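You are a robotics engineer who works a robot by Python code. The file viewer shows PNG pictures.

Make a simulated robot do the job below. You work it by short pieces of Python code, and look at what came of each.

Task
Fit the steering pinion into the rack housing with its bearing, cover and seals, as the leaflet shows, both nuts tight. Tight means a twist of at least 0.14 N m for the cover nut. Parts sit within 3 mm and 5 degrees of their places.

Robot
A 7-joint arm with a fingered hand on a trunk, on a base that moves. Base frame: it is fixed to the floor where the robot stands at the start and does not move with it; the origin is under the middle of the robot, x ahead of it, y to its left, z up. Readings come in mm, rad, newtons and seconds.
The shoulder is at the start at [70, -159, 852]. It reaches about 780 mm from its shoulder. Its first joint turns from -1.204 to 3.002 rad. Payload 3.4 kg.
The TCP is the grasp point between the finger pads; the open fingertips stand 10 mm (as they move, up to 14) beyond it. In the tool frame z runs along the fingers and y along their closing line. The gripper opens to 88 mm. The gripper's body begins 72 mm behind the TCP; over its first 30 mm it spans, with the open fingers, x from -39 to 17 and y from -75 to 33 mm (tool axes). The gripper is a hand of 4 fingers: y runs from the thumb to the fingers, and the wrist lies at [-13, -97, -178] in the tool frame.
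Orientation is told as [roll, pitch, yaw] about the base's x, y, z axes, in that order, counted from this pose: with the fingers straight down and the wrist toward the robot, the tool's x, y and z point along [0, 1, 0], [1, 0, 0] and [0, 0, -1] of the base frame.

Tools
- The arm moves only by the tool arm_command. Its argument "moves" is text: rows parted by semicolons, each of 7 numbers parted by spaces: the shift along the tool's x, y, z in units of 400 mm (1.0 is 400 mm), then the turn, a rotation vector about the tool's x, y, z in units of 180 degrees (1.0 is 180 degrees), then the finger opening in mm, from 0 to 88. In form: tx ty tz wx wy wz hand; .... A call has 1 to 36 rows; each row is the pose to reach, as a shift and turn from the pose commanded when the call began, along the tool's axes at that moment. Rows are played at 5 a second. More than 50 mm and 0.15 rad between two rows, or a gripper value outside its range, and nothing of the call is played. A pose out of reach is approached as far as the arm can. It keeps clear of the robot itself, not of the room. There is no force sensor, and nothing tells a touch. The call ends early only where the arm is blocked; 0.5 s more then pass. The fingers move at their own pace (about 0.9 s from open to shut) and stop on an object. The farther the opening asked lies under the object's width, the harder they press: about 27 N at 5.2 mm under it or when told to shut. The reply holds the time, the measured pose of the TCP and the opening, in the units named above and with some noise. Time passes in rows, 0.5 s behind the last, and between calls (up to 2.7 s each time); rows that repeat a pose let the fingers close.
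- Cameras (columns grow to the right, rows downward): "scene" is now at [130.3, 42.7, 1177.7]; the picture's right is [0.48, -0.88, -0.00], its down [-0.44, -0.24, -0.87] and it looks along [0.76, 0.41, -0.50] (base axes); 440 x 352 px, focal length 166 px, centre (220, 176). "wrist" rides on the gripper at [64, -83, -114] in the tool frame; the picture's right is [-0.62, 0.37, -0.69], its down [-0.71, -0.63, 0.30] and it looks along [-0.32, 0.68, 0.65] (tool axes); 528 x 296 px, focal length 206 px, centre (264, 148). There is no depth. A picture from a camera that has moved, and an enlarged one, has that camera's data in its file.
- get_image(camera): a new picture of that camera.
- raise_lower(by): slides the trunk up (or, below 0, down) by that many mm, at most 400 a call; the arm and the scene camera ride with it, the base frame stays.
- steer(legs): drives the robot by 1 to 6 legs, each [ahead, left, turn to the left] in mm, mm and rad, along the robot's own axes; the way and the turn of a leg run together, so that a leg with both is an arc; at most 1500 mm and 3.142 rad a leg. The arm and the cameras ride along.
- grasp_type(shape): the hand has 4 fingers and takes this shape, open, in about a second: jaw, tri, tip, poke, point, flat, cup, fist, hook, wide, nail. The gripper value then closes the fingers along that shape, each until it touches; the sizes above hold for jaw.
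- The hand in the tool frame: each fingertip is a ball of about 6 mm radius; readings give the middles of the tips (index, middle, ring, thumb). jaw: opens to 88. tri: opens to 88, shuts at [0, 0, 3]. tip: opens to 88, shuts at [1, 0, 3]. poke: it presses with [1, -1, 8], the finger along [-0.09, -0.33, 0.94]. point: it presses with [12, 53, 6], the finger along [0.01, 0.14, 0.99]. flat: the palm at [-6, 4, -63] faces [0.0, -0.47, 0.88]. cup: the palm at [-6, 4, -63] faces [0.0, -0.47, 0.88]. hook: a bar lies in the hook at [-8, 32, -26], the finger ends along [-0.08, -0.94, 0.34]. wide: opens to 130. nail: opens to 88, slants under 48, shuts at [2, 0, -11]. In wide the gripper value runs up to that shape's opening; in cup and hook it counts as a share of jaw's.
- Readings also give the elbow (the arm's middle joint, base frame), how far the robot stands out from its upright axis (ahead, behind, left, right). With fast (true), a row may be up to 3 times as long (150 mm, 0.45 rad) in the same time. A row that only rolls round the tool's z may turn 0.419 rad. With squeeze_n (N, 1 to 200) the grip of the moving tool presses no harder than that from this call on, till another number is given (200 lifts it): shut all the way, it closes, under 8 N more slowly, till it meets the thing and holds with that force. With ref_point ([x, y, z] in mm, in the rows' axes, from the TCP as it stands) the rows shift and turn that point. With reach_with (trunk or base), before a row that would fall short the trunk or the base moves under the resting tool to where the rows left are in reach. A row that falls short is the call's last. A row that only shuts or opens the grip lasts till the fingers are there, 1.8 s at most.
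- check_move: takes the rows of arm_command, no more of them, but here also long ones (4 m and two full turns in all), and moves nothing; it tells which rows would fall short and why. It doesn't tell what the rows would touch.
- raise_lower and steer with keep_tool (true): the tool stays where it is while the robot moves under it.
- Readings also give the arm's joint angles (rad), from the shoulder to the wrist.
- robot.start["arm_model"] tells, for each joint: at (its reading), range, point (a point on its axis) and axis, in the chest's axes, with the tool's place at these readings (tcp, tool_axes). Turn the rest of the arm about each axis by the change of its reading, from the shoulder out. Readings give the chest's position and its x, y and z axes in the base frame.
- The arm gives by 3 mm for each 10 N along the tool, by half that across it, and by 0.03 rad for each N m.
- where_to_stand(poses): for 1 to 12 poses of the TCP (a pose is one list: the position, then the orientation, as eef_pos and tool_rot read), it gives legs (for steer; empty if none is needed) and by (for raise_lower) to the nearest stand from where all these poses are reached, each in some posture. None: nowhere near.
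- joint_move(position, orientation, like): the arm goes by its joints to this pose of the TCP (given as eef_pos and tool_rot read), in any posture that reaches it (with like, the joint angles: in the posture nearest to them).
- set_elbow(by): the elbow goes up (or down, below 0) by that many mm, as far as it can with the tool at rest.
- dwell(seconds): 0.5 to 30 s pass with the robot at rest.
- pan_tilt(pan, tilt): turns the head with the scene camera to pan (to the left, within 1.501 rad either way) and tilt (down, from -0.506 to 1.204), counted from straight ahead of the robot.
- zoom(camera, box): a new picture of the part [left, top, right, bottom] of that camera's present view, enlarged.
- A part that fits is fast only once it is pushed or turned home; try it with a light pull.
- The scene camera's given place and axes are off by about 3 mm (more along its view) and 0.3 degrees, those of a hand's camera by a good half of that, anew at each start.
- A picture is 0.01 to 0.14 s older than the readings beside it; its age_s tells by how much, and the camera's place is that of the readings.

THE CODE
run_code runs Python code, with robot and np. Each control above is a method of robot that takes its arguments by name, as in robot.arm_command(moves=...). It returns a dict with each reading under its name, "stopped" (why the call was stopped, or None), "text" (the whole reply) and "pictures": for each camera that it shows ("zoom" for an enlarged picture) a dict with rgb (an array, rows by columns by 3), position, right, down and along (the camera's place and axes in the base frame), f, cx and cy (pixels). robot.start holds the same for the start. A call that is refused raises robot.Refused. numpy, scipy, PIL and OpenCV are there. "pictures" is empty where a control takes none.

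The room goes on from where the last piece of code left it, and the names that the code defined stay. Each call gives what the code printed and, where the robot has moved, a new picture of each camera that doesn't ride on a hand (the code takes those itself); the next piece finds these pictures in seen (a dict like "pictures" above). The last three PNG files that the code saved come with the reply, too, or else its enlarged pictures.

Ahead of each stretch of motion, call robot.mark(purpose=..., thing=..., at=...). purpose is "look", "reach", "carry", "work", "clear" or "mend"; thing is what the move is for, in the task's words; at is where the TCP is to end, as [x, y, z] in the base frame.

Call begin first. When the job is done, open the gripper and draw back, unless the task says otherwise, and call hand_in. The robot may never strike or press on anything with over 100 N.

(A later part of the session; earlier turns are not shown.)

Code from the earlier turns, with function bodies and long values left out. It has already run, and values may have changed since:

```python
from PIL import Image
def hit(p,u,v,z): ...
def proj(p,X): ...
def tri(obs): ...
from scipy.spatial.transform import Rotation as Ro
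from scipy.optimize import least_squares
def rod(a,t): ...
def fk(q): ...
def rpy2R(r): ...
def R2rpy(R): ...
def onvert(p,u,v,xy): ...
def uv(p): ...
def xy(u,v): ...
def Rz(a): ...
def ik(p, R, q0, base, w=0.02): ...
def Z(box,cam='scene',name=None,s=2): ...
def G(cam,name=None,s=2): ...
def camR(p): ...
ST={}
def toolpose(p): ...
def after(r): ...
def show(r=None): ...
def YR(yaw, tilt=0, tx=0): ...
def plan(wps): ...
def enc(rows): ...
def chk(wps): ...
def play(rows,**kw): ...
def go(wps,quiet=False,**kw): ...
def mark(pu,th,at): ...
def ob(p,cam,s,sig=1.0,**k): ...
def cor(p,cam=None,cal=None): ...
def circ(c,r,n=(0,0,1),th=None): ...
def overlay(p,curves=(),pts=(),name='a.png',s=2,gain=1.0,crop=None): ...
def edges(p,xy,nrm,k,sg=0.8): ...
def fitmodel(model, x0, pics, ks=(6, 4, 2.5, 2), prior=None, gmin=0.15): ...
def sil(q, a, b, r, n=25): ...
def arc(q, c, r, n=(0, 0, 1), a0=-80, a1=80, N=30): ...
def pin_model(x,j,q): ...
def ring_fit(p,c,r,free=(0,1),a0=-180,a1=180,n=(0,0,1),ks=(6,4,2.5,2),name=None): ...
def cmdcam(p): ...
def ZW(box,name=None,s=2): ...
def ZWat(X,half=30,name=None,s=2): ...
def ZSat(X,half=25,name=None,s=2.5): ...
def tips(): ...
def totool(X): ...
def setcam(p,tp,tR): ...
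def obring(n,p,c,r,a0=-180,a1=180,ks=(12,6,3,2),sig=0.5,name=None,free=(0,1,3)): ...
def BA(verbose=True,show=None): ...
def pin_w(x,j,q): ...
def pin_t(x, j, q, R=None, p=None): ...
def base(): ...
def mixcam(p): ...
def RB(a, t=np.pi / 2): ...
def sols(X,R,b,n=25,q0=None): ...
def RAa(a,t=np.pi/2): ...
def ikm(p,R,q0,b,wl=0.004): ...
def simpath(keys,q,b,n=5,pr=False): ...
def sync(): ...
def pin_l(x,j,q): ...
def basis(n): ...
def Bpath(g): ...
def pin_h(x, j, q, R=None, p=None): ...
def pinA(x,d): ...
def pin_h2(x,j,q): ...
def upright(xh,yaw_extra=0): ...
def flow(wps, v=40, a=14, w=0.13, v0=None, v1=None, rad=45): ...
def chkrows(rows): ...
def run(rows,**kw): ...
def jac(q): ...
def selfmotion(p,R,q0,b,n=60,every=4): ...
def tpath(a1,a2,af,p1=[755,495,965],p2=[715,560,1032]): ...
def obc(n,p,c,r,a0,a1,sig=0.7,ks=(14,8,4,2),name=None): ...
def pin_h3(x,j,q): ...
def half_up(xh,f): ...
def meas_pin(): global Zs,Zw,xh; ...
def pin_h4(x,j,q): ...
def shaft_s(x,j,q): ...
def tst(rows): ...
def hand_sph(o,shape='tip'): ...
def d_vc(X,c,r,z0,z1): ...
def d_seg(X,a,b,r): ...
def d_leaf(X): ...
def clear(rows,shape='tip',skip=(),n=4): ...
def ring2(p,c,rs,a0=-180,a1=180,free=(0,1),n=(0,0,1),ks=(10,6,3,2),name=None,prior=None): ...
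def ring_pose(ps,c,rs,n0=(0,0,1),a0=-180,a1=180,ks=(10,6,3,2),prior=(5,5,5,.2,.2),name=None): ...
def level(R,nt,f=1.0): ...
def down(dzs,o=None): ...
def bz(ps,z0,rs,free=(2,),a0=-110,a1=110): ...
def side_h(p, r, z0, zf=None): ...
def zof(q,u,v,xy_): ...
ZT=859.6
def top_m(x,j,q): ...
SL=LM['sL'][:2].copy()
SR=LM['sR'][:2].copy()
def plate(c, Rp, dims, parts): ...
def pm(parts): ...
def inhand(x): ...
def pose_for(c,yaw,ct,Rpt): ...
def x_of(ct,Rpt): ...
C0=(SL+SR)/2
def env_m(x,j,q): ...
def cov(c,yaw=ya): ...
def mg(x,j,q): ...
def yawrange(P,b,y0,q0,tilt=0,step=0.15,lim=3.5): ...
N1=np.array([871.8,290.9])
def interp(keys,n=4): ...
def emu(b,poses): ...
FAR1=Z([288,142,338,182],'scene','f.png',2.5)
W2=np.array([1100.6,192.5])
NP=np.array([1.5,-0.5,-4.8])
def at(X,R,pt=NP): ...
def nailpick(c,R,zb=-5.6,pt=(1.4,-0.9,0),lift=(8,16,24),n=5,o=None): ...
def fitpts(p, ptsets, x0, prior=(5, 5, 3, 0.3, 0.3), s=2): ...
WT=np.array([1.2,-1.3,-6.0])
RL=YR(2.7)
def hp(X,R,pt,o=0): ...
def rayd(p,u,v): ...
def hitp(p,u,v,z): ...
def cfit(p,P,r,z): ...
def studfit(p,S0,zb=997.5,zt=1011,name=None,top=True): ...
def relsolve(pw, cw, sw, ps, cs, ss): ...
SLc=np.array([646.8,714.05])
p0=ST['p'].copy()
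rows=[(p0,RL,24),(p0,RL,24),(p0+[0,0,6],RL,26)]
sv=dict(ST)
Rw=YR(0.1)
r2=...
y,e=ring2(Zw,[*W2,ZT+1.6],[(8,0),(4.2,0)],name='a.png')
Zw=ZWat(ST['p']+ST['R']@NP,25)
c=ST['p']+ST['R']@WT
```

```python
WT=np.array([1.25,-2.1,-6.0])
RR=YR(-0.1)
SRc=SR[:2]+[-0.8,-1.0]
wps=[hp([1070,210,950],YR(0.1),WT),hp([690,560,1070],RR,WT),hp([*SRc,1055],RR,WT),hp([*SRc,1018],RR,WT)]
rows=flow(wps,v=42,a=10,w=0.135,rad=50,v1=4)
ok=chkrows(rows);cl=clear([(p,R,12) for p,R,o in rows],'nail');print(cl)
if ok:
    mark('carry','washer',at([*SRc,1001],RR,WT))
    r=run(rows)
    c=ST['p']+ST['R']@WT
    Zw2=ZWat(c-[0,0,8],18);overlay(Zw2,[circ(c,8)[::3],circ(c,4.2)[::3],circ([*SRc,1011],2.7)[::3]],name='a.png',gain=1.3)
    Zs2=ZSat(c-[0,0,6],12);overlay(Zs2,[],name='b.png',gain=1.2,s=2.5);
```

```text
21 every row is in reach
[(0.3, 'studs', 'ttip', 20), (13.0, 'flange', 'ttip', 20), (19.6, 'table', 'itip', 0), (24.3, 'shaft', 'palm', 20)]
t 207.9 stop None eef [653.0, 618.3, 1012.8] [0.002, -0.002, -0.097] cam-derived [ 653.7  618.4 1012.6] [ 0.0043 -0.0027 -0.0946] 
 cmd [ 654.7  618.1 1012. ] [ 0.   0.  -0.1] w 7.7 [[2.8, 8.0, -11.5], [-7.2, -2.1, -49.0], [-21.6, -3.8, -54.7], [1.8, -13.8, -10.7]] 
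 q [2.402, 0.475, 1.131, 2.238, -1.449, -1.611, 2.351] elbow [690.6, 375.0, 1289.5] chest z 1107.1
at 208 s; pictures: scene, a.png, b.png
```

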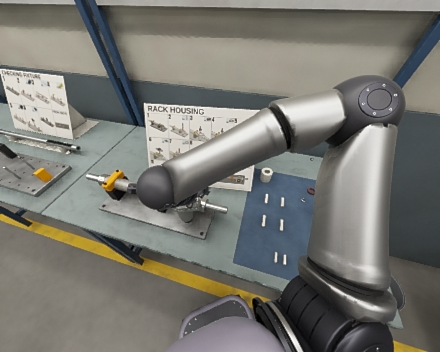

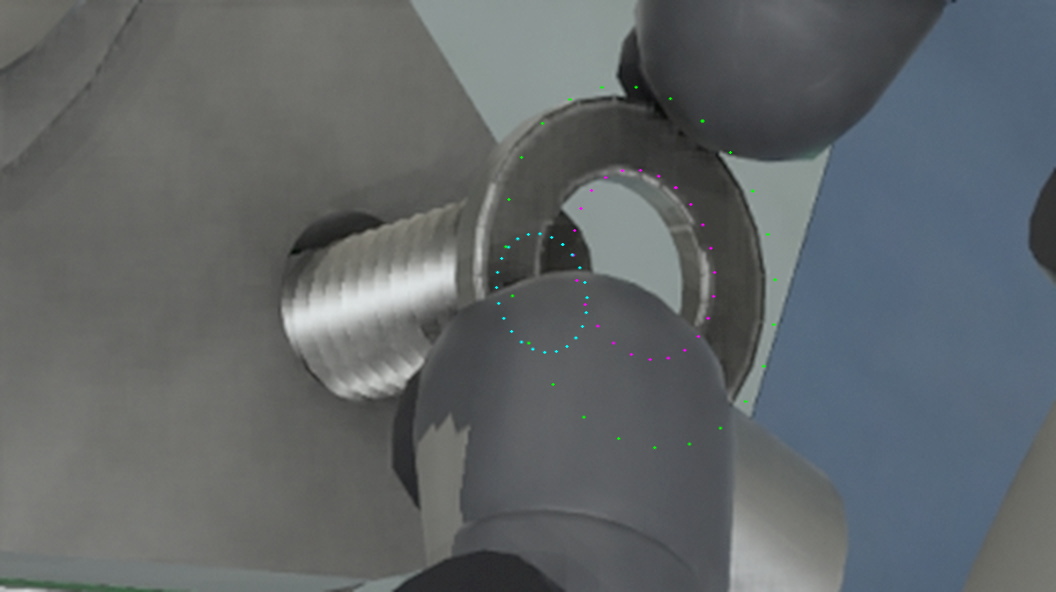

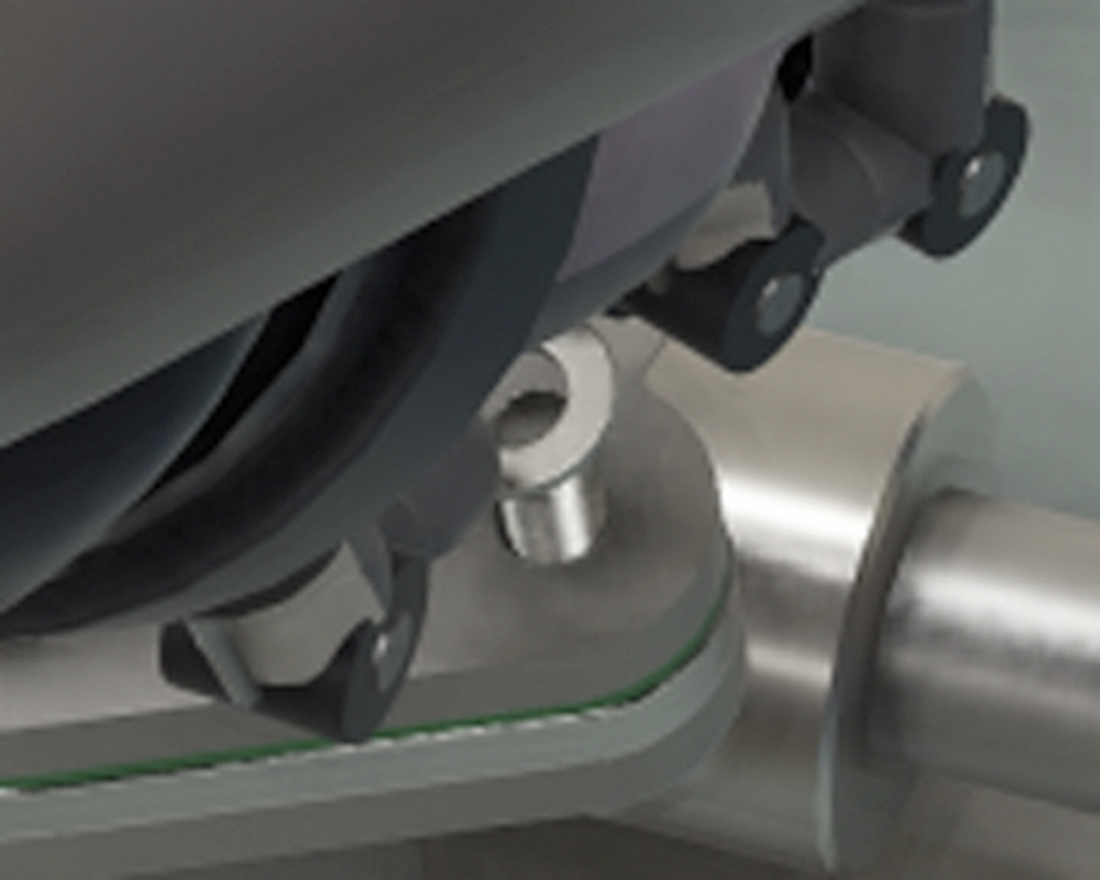

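```python
cw,nw,e=fitpts(Zw2,[(7.85,0,[(481,290),(481,235),(495,182),(530,135),(570,107),(620,99),(722,160),(750,215),(762,280),(757,340),(738,392)]),(4.4,0,[(538,265),(545,225),(570,185),(615,168),(660,180),(692,220),(707,270),(703,320)])],np.array([*c,0,0]),prior=(5,5,0.7,.4,.4))
print(totool(cw),nw,e)
s2,e2=cfit(Zw2,[(563,212),(578,228),(588,250),(591,268)],2.7,1011)
def ms(x,j,q): return sil(q,[x[0],x[1],999.5],[x[0],x[1],1004],3.95)[:1]+sil(q,[x[0],x[1],999.5],[x[0],x[1],1002],3.95)[1:]+[arc(q,[x[0],x[1],997.5],3.95,(0,0,1),-40,60)]
s1,e1=cfit(Zw2,[(283,310),(290,345),(310,378),(335,396),(285,280)],4.0,997.5)
print(s2,e2,s1,e1)
cs,ns,e=fitpts(Zs2,[(7.9,0,[(585,325),(606,345),(613,385),(600,430),(570,465),(530,483),(505,484)]),(4.3,0,[(530,348),(558,360),(568,390),(556,425),(525,446),(500,446)])],np.array([*cw,nw[0]/nw[2],nw[1]/nw[2]]),prior=(5,5,0.1,.1,.1),s=2.5)
s3,e3=cfit(Zs2,[(497,420),(510,400),(535,392),(560,400)],2.7,1011)
s4,e4=cfit(Zs2,[(513,545),(525,560),(550,564),(580,555),(603,530)],4.0,997.5)
print(cs,ns,e,s3,e3,s4,e4)
print(relsolve(Zw2,cw,s2,Zs2,cs,s3))
overlay(Zw2,[circ(cw,8,nw)[::2],circ(cw,4.3,nw)[::2],circ(s2,2.7)[::2],circ([*s2[:2],997.5],4)[::2]]+sil(cor(Zw2),[*s2[:2],997.5],[*s2[:2],1009.7],4),name='a.png',gain=1.3);
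```

```text
[ 1.5732476  -2.68245038 -5.36036268] [-0.10393915  0.04819632  0.9934152 ] 3.1732043665554777
[ 654.11953189  619.92832478 1011.        ] 0.0 [653.59321859 620.66706801 997.5       ] 0.06
[ 652.22625458  621.62720842 1017.35581093] [-0.05412144  0.08776973  0.99466946] 3.1624222967845306 [ 654.26934809  621.67005197 1011.        ] 0.03 [654.21061529 621.37379881 997.5       ] 0.19
(array([-1.98915578, -0.0307738 ,  6.36384893]), np.float64(0.04371408823527101))
at 208 s; pictures: a.png
```

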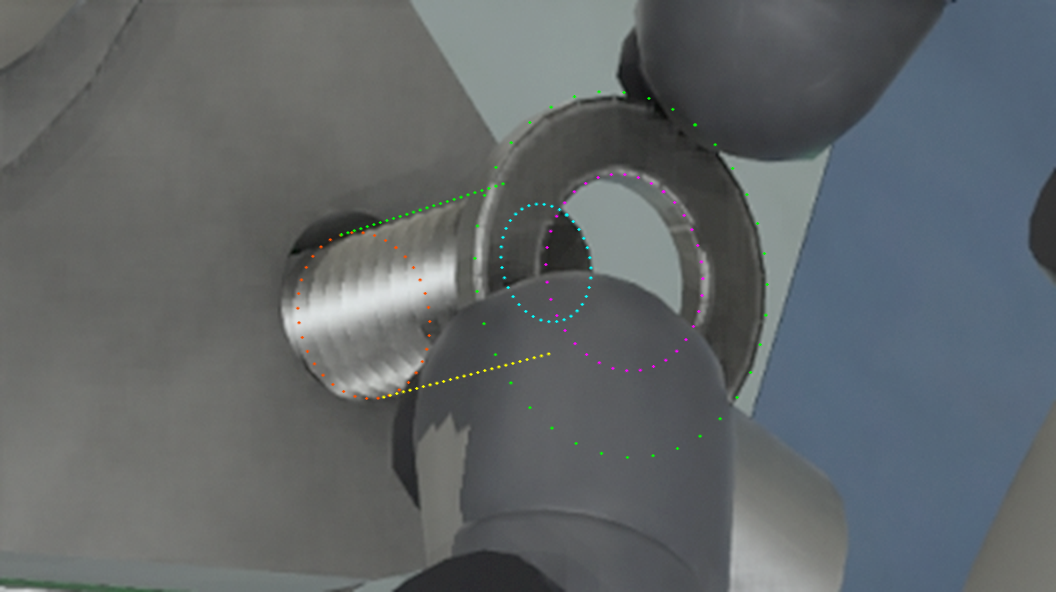

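```python
p0=ST['p']+[1.85,0.0,0]
rows=[(p0-[0,0,d],RR,0) for d in (1,3,5,7,9.5,12,14.5,16.8)]
r=run(rows)
c=ST['p']+ST['R']@WT
Zw=ZWat(c,22,'a.png');Zs=ZSat(c,12,'b.png')
```

```text
t 210.2 stop None eef [655.2, 618.4, 995.1] [0.002, -0.002, -0.095] cam-derived [656.8 618.5 996.7] [ 0.0023 -0.0018 -0.0949] 
 cmd [656.6 618.1 995.2] [ 0.   0.  -0.1] w 6.7 [[2.9, 8.1, -9.6], [-7.2, -2.1, -49.0], [-21.6, -3.8, -54.7], [2.2, -12.4, -10.4]] 
 q [2.356, 0.469, 1.108, 2.251, -1.501, -1.593, 2.386] elbow [691.8, 382.1, 1278.6] chest z 1106.0
at 210 s; pictures: scene, a.png, b.png
```

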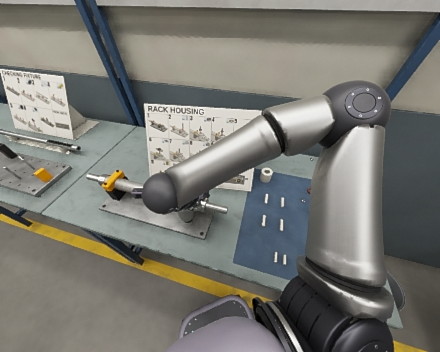

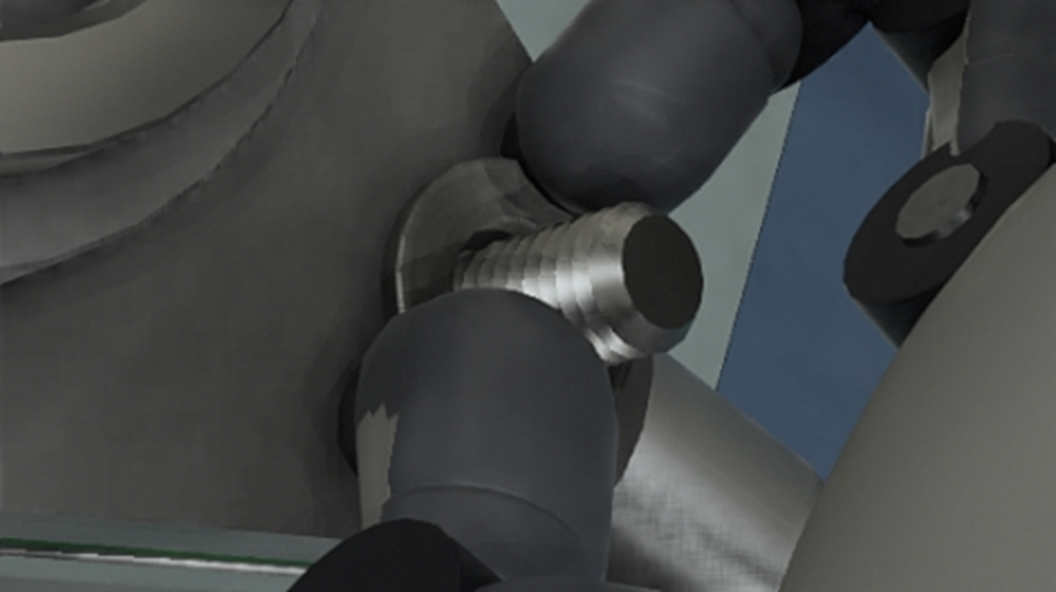

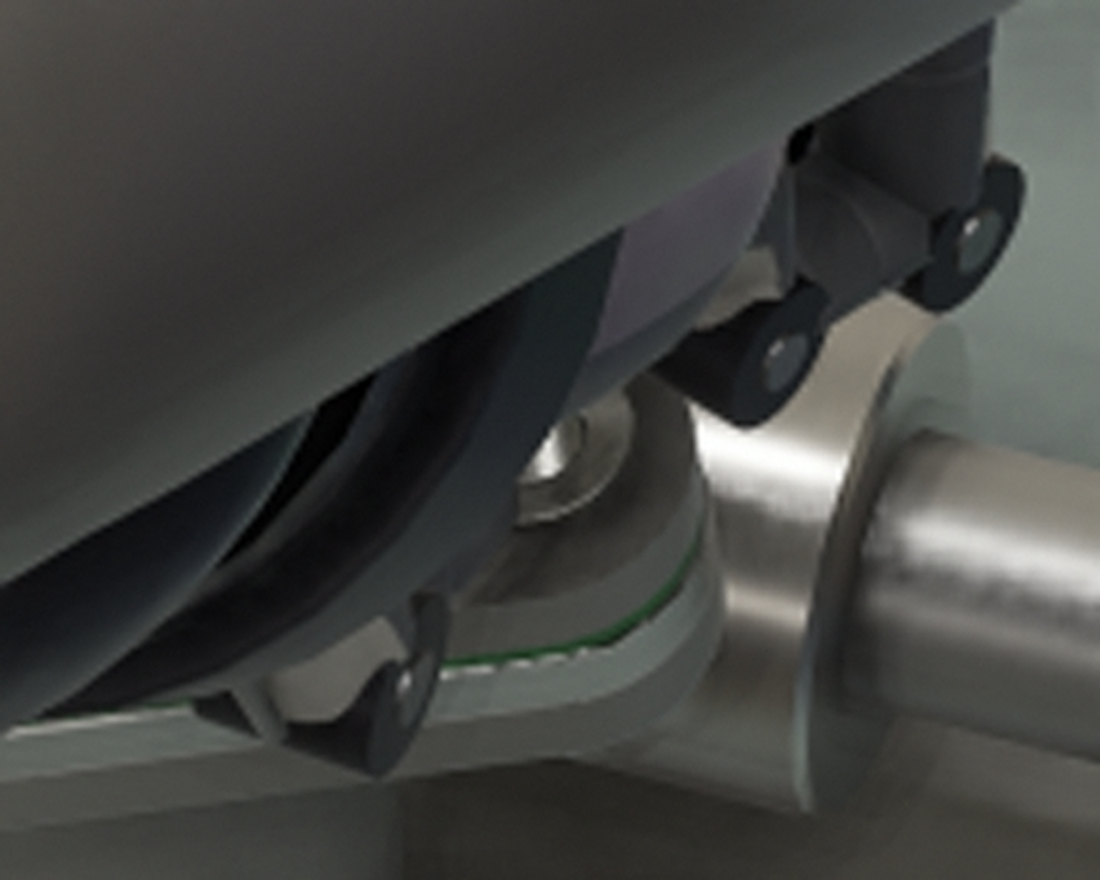

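```python
s2,e2=cfit(Zw,[(624,260),(632,228),(655,215),(685,235),(702,285),(692,318),(668,328),(638,305)],2.7,1011);print(s2,e2,totool(s2))
SRc=s2[:2].copy()
Zn=ZSat([*N1,863],6,'a.png')
def hexpts(c,z,a,af=13,N=8):
    V=[np.array([c[0]+af/np.sqrt(3)*np.cos(a+np.pi/6+k*np.pi/3),c[1]+af/np.sqrt(3)*np.sin(a+np.pi/6+k*np.pi/3),z]) for k in range(7)]
    t=np.linspace(.12,.88,N)[:,None];return [V[k]+(V[k+1]-V[k])*t for k in range(6)]
im=Image.fromarray(FAR1['rgb'][125:175,180:245]).resize((975,750),Image.LANCZOS);im.save('b.png')
```

```text
[ 654.42191849  618.81191155 1011.        ] 0.25 [  0.54456777  -2.19967625 -15.8       ]
at 210 s; pictures: a.png, b.png
```

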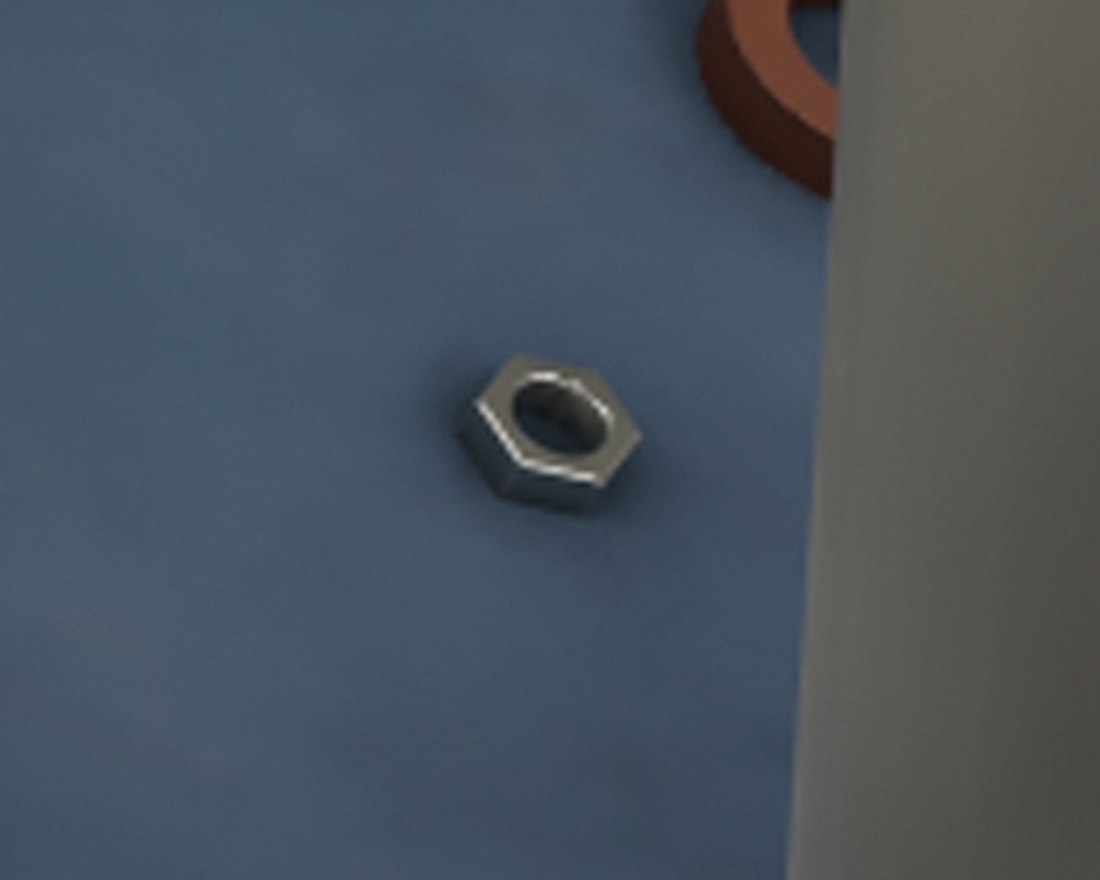

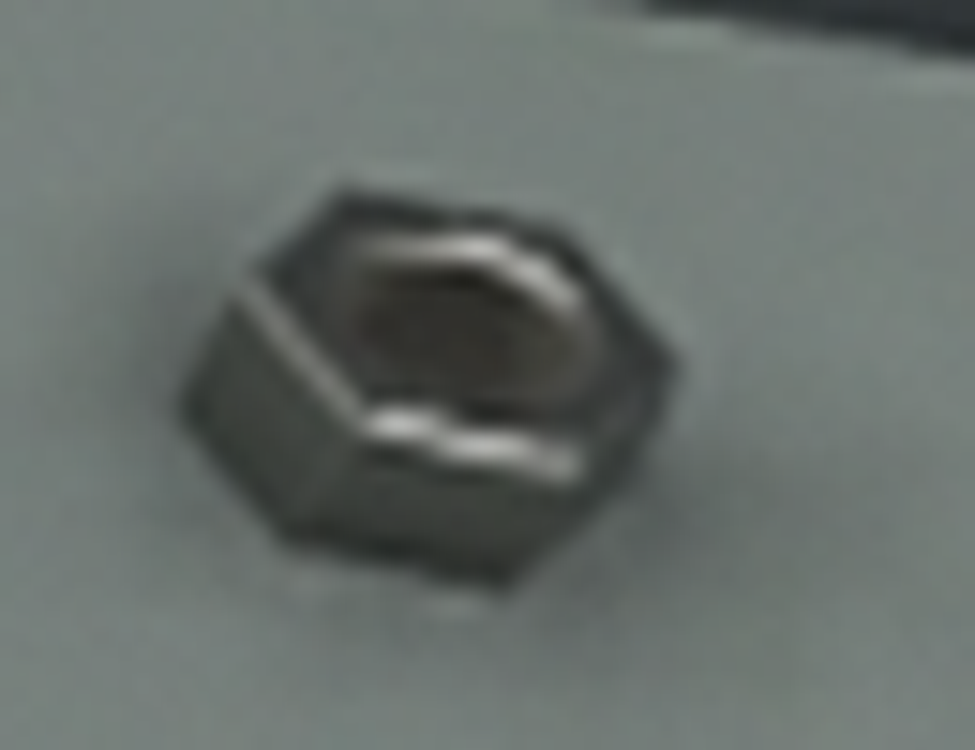

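```python
def hexfit(p,P,z):
    X=np.array([hitp(p,u,v,z) for u,v in P]);c=X.mean(0);d=X[:,:2]-c[:2];a=np.angle(np.exp(6j*(np.arctan2(d[:,1],d[:,0])-np.pi/6)).mean())/6
    return c,a,np.linalg.norm(d,axis=1).mean()
n1c,n1a,rr=hexfit(Zn,[(516,355),(597,371),(642,436),(602,483),(520,463),(475,400)],ZT+6.5);print(n1c,n1a,rr)
n2c,n2a,rr=hexfit(FAR1,[((u/15+180)*2.5,(v/15+125)*2.5) for u,v in [(342,182),(558,217),(683,362),(585,475),(362,425),(240,282)]],ZT+6.5);print(n2c,n2a,rr)
p0=ST['p'].copy()
Rn=YR(n1a)
rows=[(p0,RR,24),(p0,RR,24),(p0+[0,0,6],RR,24)]
sv=dict(ST);ST['p'],ST['o']=rows[-1][0],24
r2=flow([(p0+[0,0,45],RR,24),(p0+[30,-70,60],RR,24),hp([850,320,975],Rn,NP,24),hp([*N1,ZT+50],Rn,NP,24),hp([*N1,ZT+20],Rn,NP,24)],v=42,a=12,w=0.14,rad=40)
ST.update(sv)
ok=chkrows(rows+r2);print(clear(rows+r2,'nail'))
```

```text
[872.12023572 291.20902679 866.1       ] 0.06026650322222913 7.485997185981149
[1128.05509886  258.52965591  866.1       ] 0.04852138375699508 7.672557957607693
18 would fall short: row 10, 11 (row 10: joint 4 at its end (1 is at the shoulder); short by 22.0 mm and 0.017 rad; another posture of the arm reaches the last pose; with reach_with the robot looks for a place from which the rows are in reach)
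[(-3.1, 'flange', 'ttip', 1), (4.4, 'studs', 'ttip', 3), (6.7, 'table', 'itip', 17), (24.0, 'shaft', 'palm', 3)]
at 210 s; pictures: scene
```

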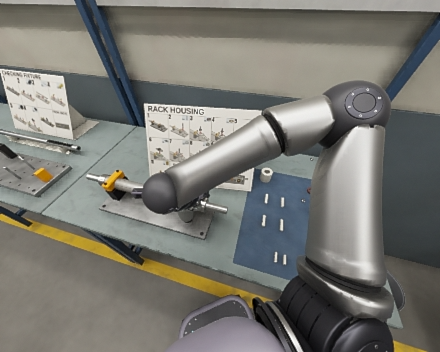

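```python
sv=dict(ST);ST['p'],ST['o']=rows[-1][0],24
r2=flow([(p0+[0,0,45],RR,24),(p0+[85,-60,60],RR,24),hp([855,340,965],Rn,NP,24),hp([*N1,ZT+50],Rn,NP,24),hp([*N1,ZT+20],Rn,NP,24)],v=42,a=12,w=0.14,rad=40)
ST.update(sv)
ok=chkrows(rows+r2);print(clear(rows+r2,'nail'))
if ok:
    mark('clear','washer',p0+[0,0,45])
    r=play(rows+r2[:3])
    mark('reach','cover nut',at([*N1,ZT],Rn))
    r=run(r2[3:])
    Zw=ZWat([*N1,ZT+8],25)
    def mh(x,j,q): return hexpts(x[:2],ZT+6.5,x[2])+[circ([x[0],x[1],ZT+6.5],4.2)]
    overlay(Zw,mh([*n1c[:2],n1a],0,0),name='a.png',gain=1.4)
    Zs=ZSat([C0[0],C0[1],1005],26,'s.png')
```

```text
18 every row is in reach
[(-3.1, 'flange', 'ttip', 1), (4.4, 'studs', 'ttip', 3), (6.7, 'table', 'itip', 17), (24.0, 'shaft', 'palm', 3)]
t 216.4 stop None eef [870.4, 288.9, 874.8] [0.0, 0.002, 0.058] cam-derived [871.6 288.9 874.4] [-0.0018  0.002   0.0576] 
 cmd [872.4 289.4 874.8] [0.     0.     0.0603] w 23.8 [[1.9, 17.9, -10.1], [-7.9, -2.7, -39.4], [-21.7, -6.4, -46.3], [1.1, -19.1, -10.8]] 
 q [2.416, 2.276, 0.894, 2.215, -2.375, -1.384, 0.665] elbow [553.2, 101.0, 972.9] chest z 1107.6
at 216 s; pictures: scene, a.png, s.png
```

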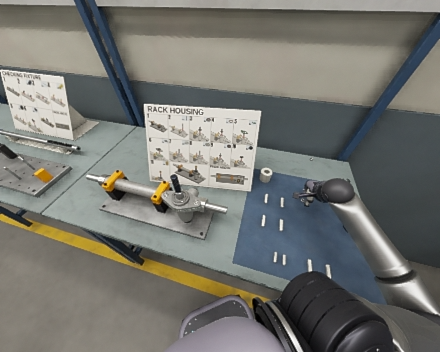

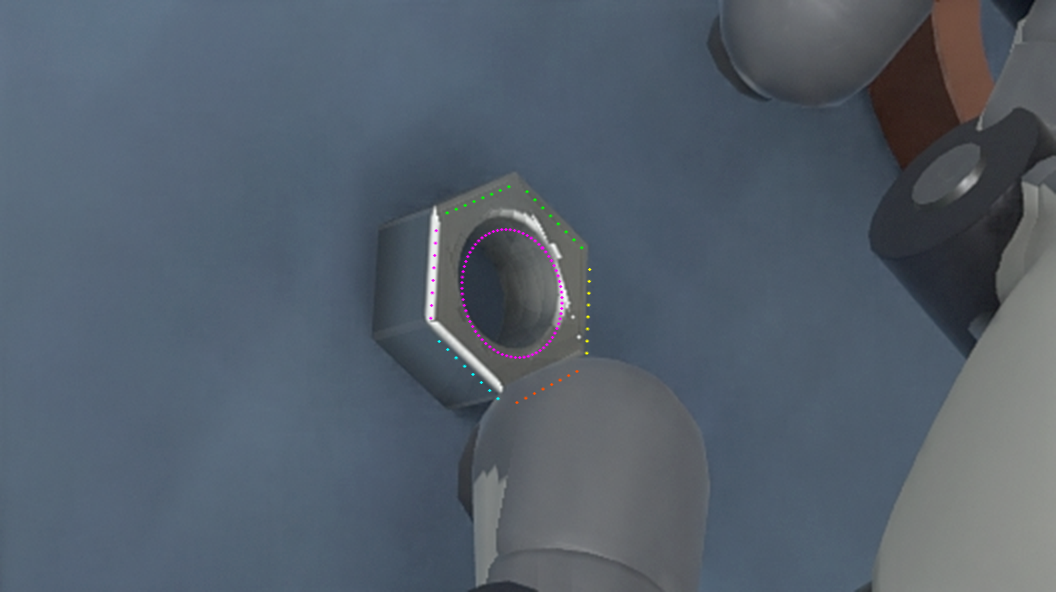

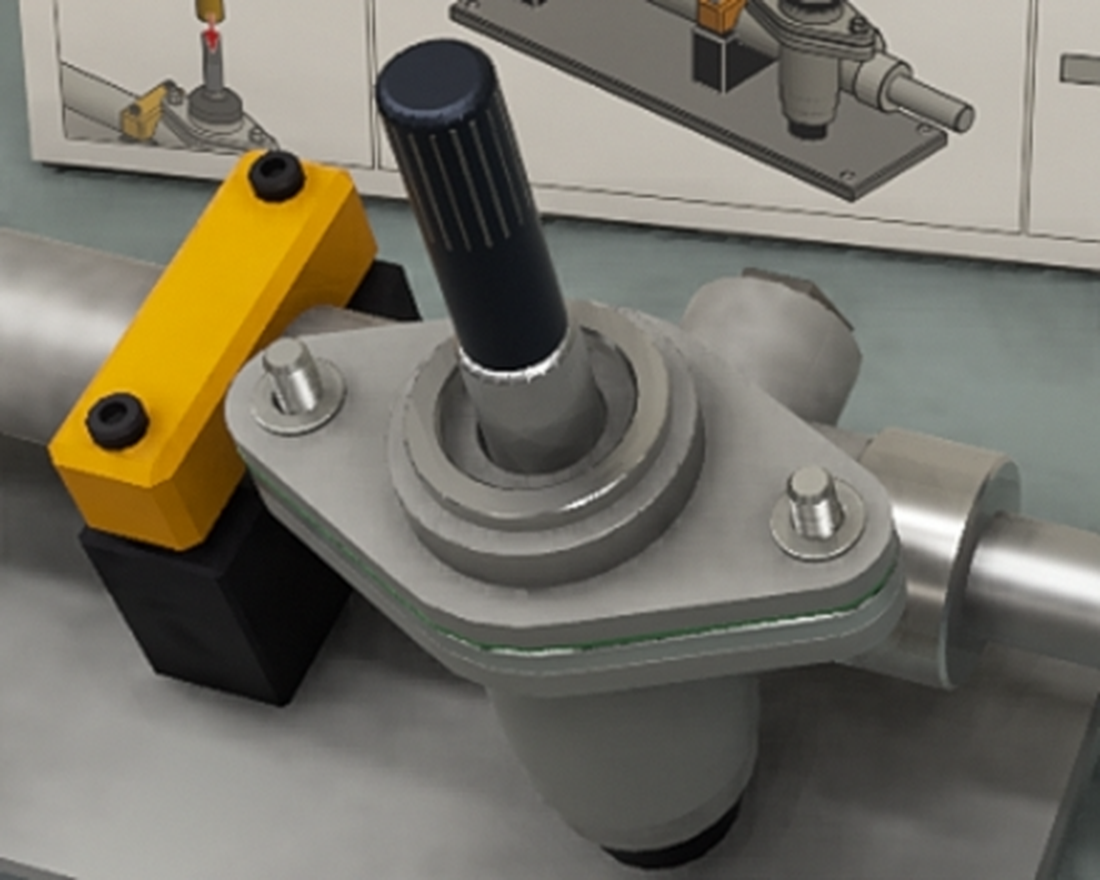

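```python
c,a,rr=hexfit(Zw,[(515,174),(586,245),(585,352),(503,392),(430,320),(435,207)],ZT+6.5);print(c,a,rr)
Rn=YR(a)
r=nailpick(c,Rn,zb=-5.8,pt=(1.8,-0.7,0))
Zw=ZWat(ST['p']+ST['R']@[1.5,-1,-9],25,'a.png')
Zs=ZSat(ST['p']+[0,0,6],12,'b.png')
```

```text
[872.61169368 291.84358047 866.1       ] 0.06829537065766227 7.368940394821775
t 219.5 stop None eef [873.9, 290.7, 878.0] [0.001, -0.002, 0.069] cam-derived [874.2 290.3 877.2] [ 0.0002 -0.0015  0.0681] 
 cmd [873.4 290.1 877.8] [0.     0.     0.0683] w 8.8 [[3.0, 8.1, -10.1], [-7.1, -3.0, -47.6], [-21.2, -5.1, -52.8], [3.0, -12.2, -11.5]] 
 q [2.426, 2.265, 0.895, 2.208, -2.363, -1.384, 0.654] elbow [554.7, 102.9, 972.9] chest z 1107.2
at 219 s; pictures: scene, a.png, b.png
```

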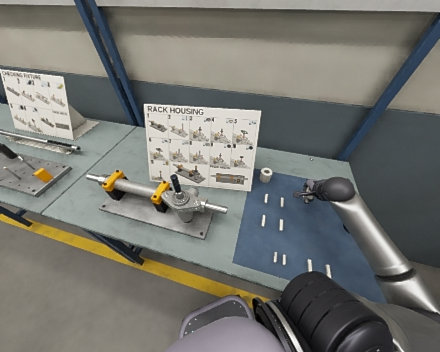

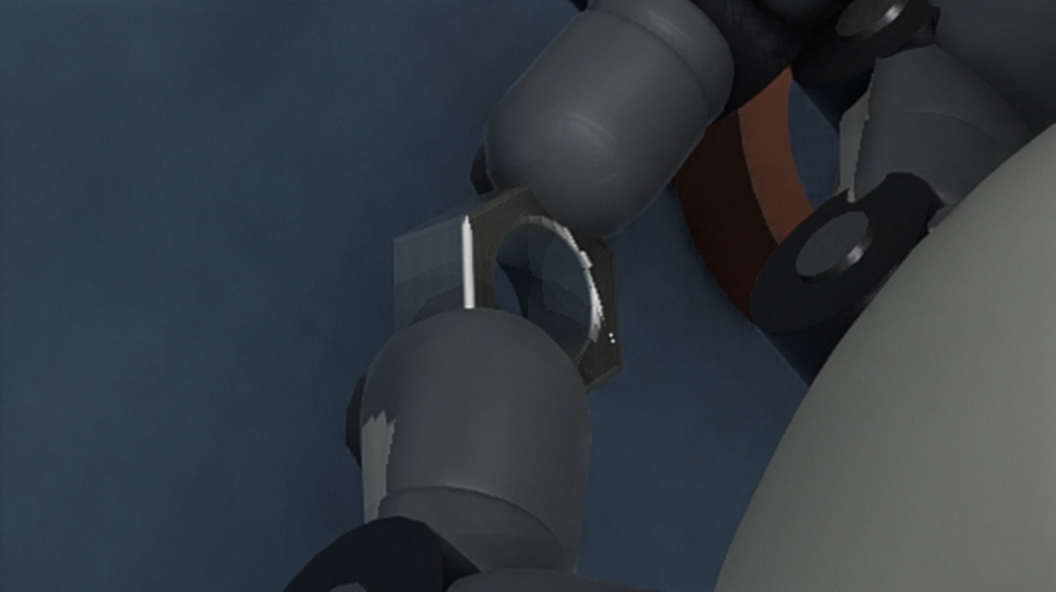

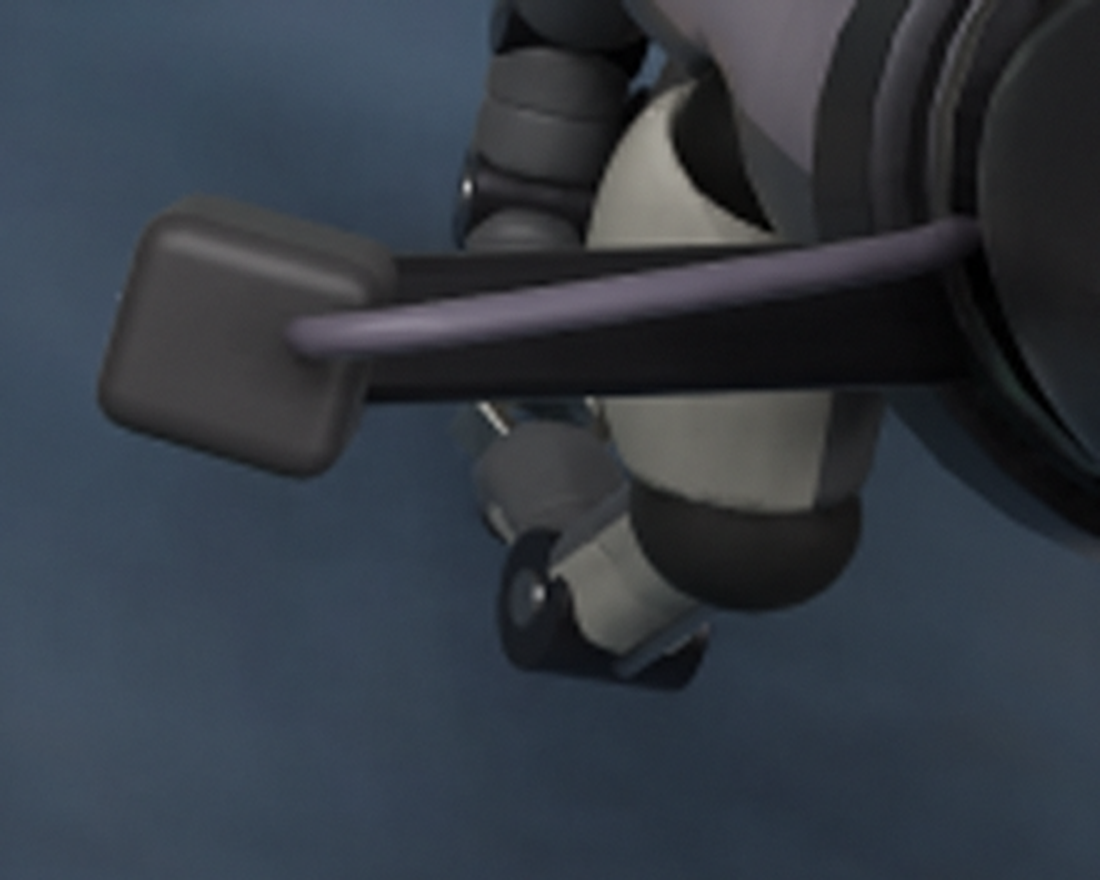

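```python
def nutR(x): return Ro.from_euler('xyz',[x[4],x[5],x[3]]).as_matrix()
def nutV(x,k,dz=0,af=12.9):
    a=np.pi/6+k*np.pi/3;return x[:3]+nutR(x)@np.array([af/np.sqrt(3)*np.cos(a),af/np.sqrt(3)*np.sin(a),dz])
def nutcurves(x):
    t=np.linspace(.1,.9,7)[:,None]
    return [np.vstack([nutV(x,k)+(nutV(x,k+1)-nutV(x,k))*t for k in range(6)]),np.vstack([nutV(x,k,-6.5)+(nutV(x,k+1,-6.5)-nutV(x,k,-6.5))*t for k in range(6)]),circ(x[:3],4.3,nutR(x)[:,2])[::3]]
def nutfit(p,pts,x0,prior=(5,5,0.8,.3,.3,.3)):
    q=cor(p);s=2 if p['rgb'].shape[1]==528 else 2.5
    def f(x): return np.r_[np.concatenate([(proj(q,nutV(x,k,dz))*s-[u,v])/2.0 for k,dz,u,v in pts]),(x-x0)/np.array(prior)]
    r=least_squares(f,x0);return r.x,np.abs(r.fun).max()
x0=np.array([*(ST['p']+ST['R']@[1.8,-1.2,-11.5]),a,0,0])
print([(k,(proj(cor(Zw),nutV(x0,k))*2).round()) for k in range(6)])
xn,e=nutfit(Zw,[(0,0,527,186),(5,0,611,246),(4,0,621,368),(1,0,467,216),(1,-6.5,394,240)],x0);print(xn.round(3),e,totool(xn[:3]))
overlay(Zw,nutcurves(xn),tips(),name='a.png',gain=1.8);
```

```text
[(0, array([553., 168.])), (1, array([472., 204.])), (2, array([469., 328.])), (3, array([550., 411.])), (4, array([628., 367.])), (5, array([627., 249.]))]
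[872.643 291.144 887.841   0.14    0.032   0.099] 4.8523087348325475 [  1.1002368   -0.7164329  -10.04135998]
at 219 s; pictures: a.png
```

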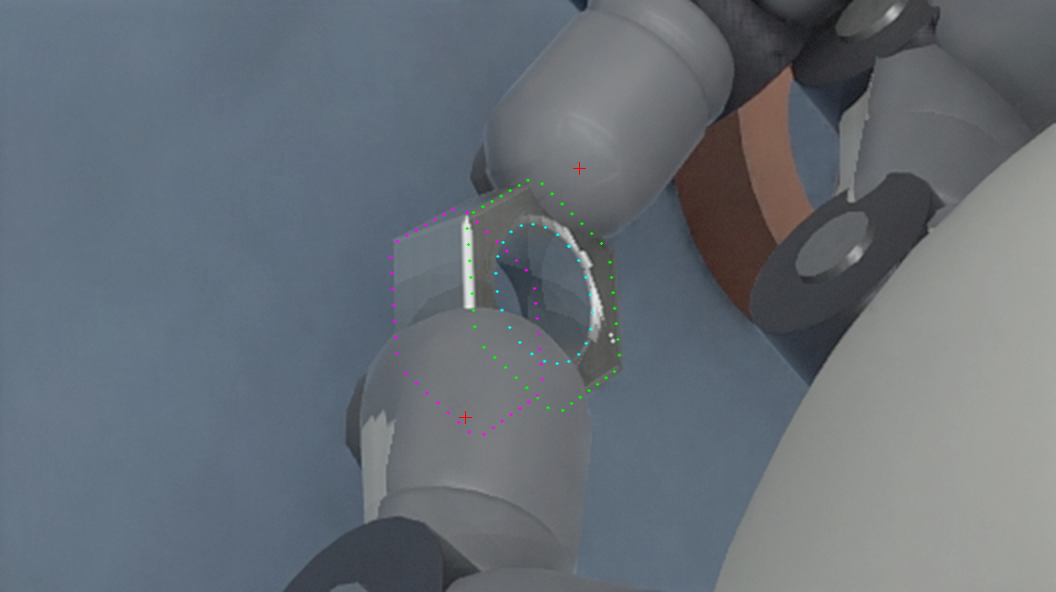

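```python
NT=np.array([1.4,-0.9,-10.6])
wps=[hp([868,305,970],YR(0.2),NT),hp([830,470,1090],YR(1.2),NT),hp([715,690,1125],YR(2.35),NT),hp([*SLc,1085],YR(2.7),NT),hp([*SLc,1040],YR(2.9),NT)]
rows=flow(wps,v=40,a=10,w=0.135,rad=50,v1=6)
ok=chkrows(rows);cl=clear([(p,R,12) for p,R,o in rows],'nail');print(cl)
print(tst(rows+[hp([*SLc,1020],YR(3.55),NT),hp([*SLc,1005],YR(3.65),NT),hp([*SLc,1005],YR(3.75),NT),hp([*SLc,1005],YR(3.85),NT)]))
if ok:
    mark('carry','cover nut',at([*SLc,1017],YR(3.55),NT))
    r=run(rows)
    c=ST['p']+ST['R']@NT
    Zw=ZWat(c-[0,0,12],25);overlay(Zw,[],name='a.png',gain=1.3)
    Zs=ZSat(c-[0,0,12],12);overlay(Zs,[],name='b.png',gain=1.2,s=2.5);
```

```text
26 every row is in reach
[(10.4, 'studs', 'ttip', 25), (20.3, 'table', 'itip', 0), (22.7, 'shaft', 'palm', 25), (30.4, 'flange', 'ttip', 25)]
would fall short: row 27.. (row 27: the arm would meet the robot's body; short by 4.0 mm and 1.082 rad; another posture of the arm reaches t
t 225.9 stop None eef [645.6, 715.9, 1028.6] [0.0, -0.001, 2.901] cam-derived [ 644.9  714.2 1029. ] [0.0012 0.0009 2.9001] 
 cmd [ 646.3  715.6 1029.4] [0.  0.  2.9] w 7.7 [[3.2, 8.4, -10.9], [-7.1, -1.8, -48.3], [-21.7, -4.1, -53.6], [3.0, -12.2, -11.5]] 
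 q [1.983, 0.476, 1.302, 1.466, -0.576, -1.37, -1.344] elbow [733.7, 410.9, 1204.7] chest z 1106.3
at 226 s; pictures: scene, a.png, b.png
```

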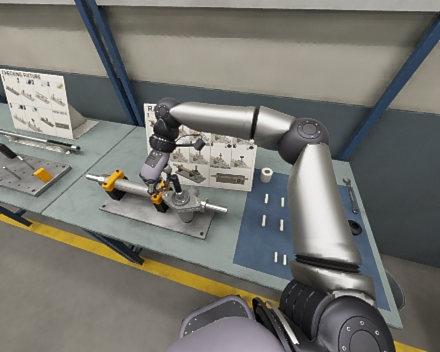

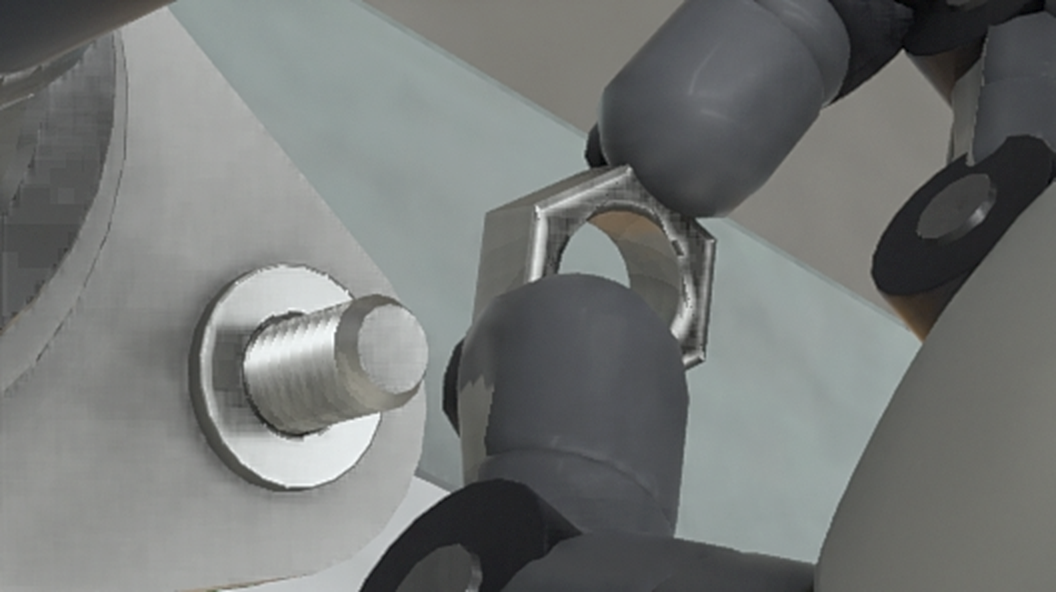

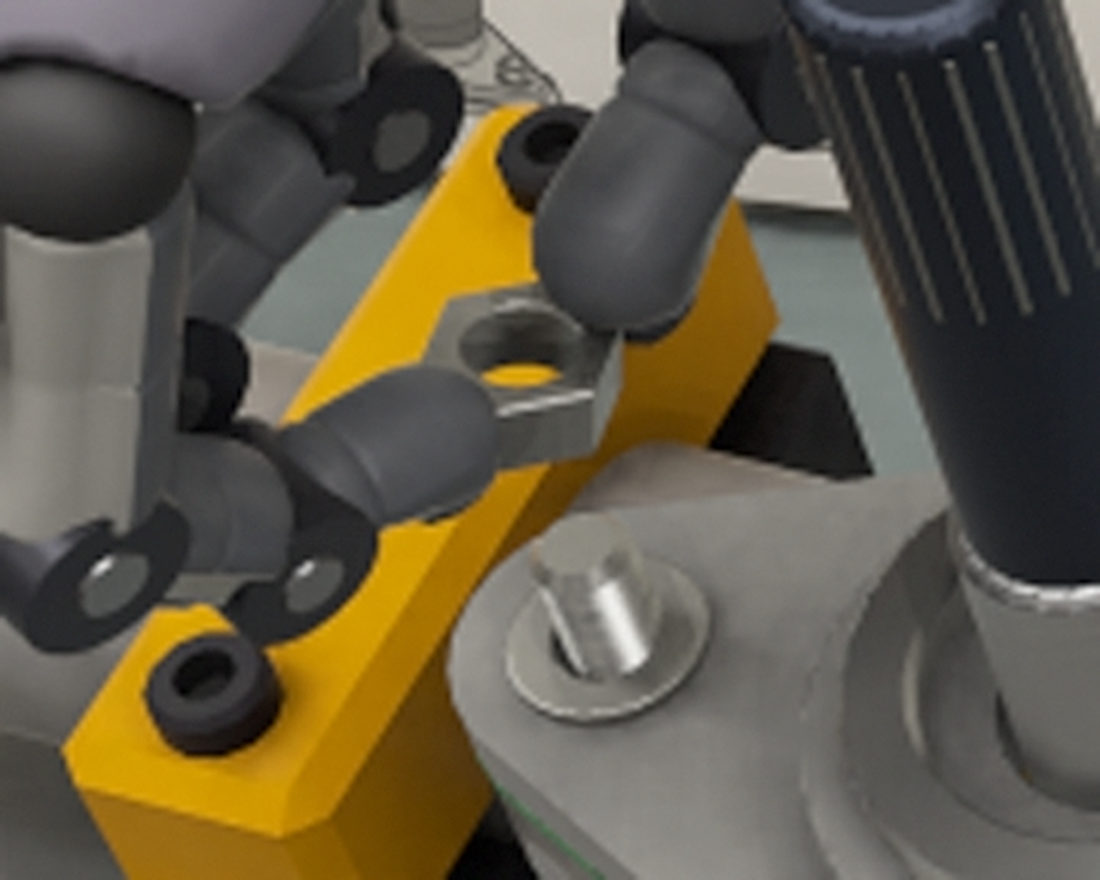

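```python
def nutfit2(obs,x0,prior=(5,5,1.0,.3,.3,.3)):
    # obs: [(pic,pts,free shift?)]
    n=len(obs)
    def f(z):
        x=z[:6];out=[]
        for j,(p,pts) in enumerate(obs):
            q=cor(p);s=2 if p['rgb'].shape[1]==528 else 2.5;sh=np.zeros(3) if j==0 else z[6:9]
            out+=[(proj(q,nutV(x,k,dz)+sh)*s-[u,v])/2.0 for k,dz,u,v in pts]
        return np.r_[np.concatenate(out),(x-x0)/np.array(prior),z[6:]/5]
    r=least_squares(f,np.r_[x0,0,0,0]);return r.x[:6],r.x[6:],np.abs(r.fun).max()
x0=np.array([*c,2.97,0,0])
pw_=[(0,0,630,165),(5,0,715,240),(4,0,705,361),(1,0,538,207),(1,-6.5,486,213)]
ps_=[(1,0,593,392),(1,-6.5,594,452),(2,0,620,337),(4,0,447,298),(5,0,424,362),(0,0,497,410)]
xn,sh,e=nutfit2([(Zw,pw_),(Zs,ps_)],x0);print(xn.round(3),sh,e,totool(xn[:3]),ST['R'].T@nutR(xn)[:,2])
sw,e=cfit(Zw,[(358,350),(365,318),(388,303),(415,318),(428,355),(420,385),(398,396),(370,382)],2.7,1011);print(sw,e)
ss,e=cfit(Zs,[(538,555),(550,525),(580,513),(610,525),(610,555),(575,575)],2.7,1011);print(ss,e)
print(relsolve(Zw,xn[:3],sw,Zs,xn[:3]+sh,ss))
overlay(Zw,nutcurves(xn),tips(),name='a.png',gain=1.3);overlay(Zs,nutcurves(xn+np.r_[sh,0,0,0]),name='b.png',s=2.5)
print(robot.check_move(moves=enc([hp([*SLc,1020],YR(y),NT) for y in np.arange(3.0,4.0,0.1)]))['text'][:300])
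```

```text
[ 648.45   713.537 1037.736    2.948   -0.095   -0.294] [ 2.66950418  4.41026287 -5.17462732] 3.9115990477522757 [ 1.50291787 -2.62471606 -8.33631099] [ 0.0806314  -0.29259335 -0.95283142]
[ 646.29338981  716.35310456 1011.        ] 0.53
[ 648.04734335  717.48300279 1011.        ] 0.4
(array([ 1.19775458, -1.64901745, 24.95398043]), np.float64(0.04565092459815112))
every row is in reach
fingertips at the last pose, as now bent (base frame): [[642.0, 708.0, 1020.0], [642.0, 722.0, 1057.0], [634.0, 734.0, 1063.0], [656.0, 723.0, 1021.0]]
at 226 s; pictures: scene, a.png, b.png
```

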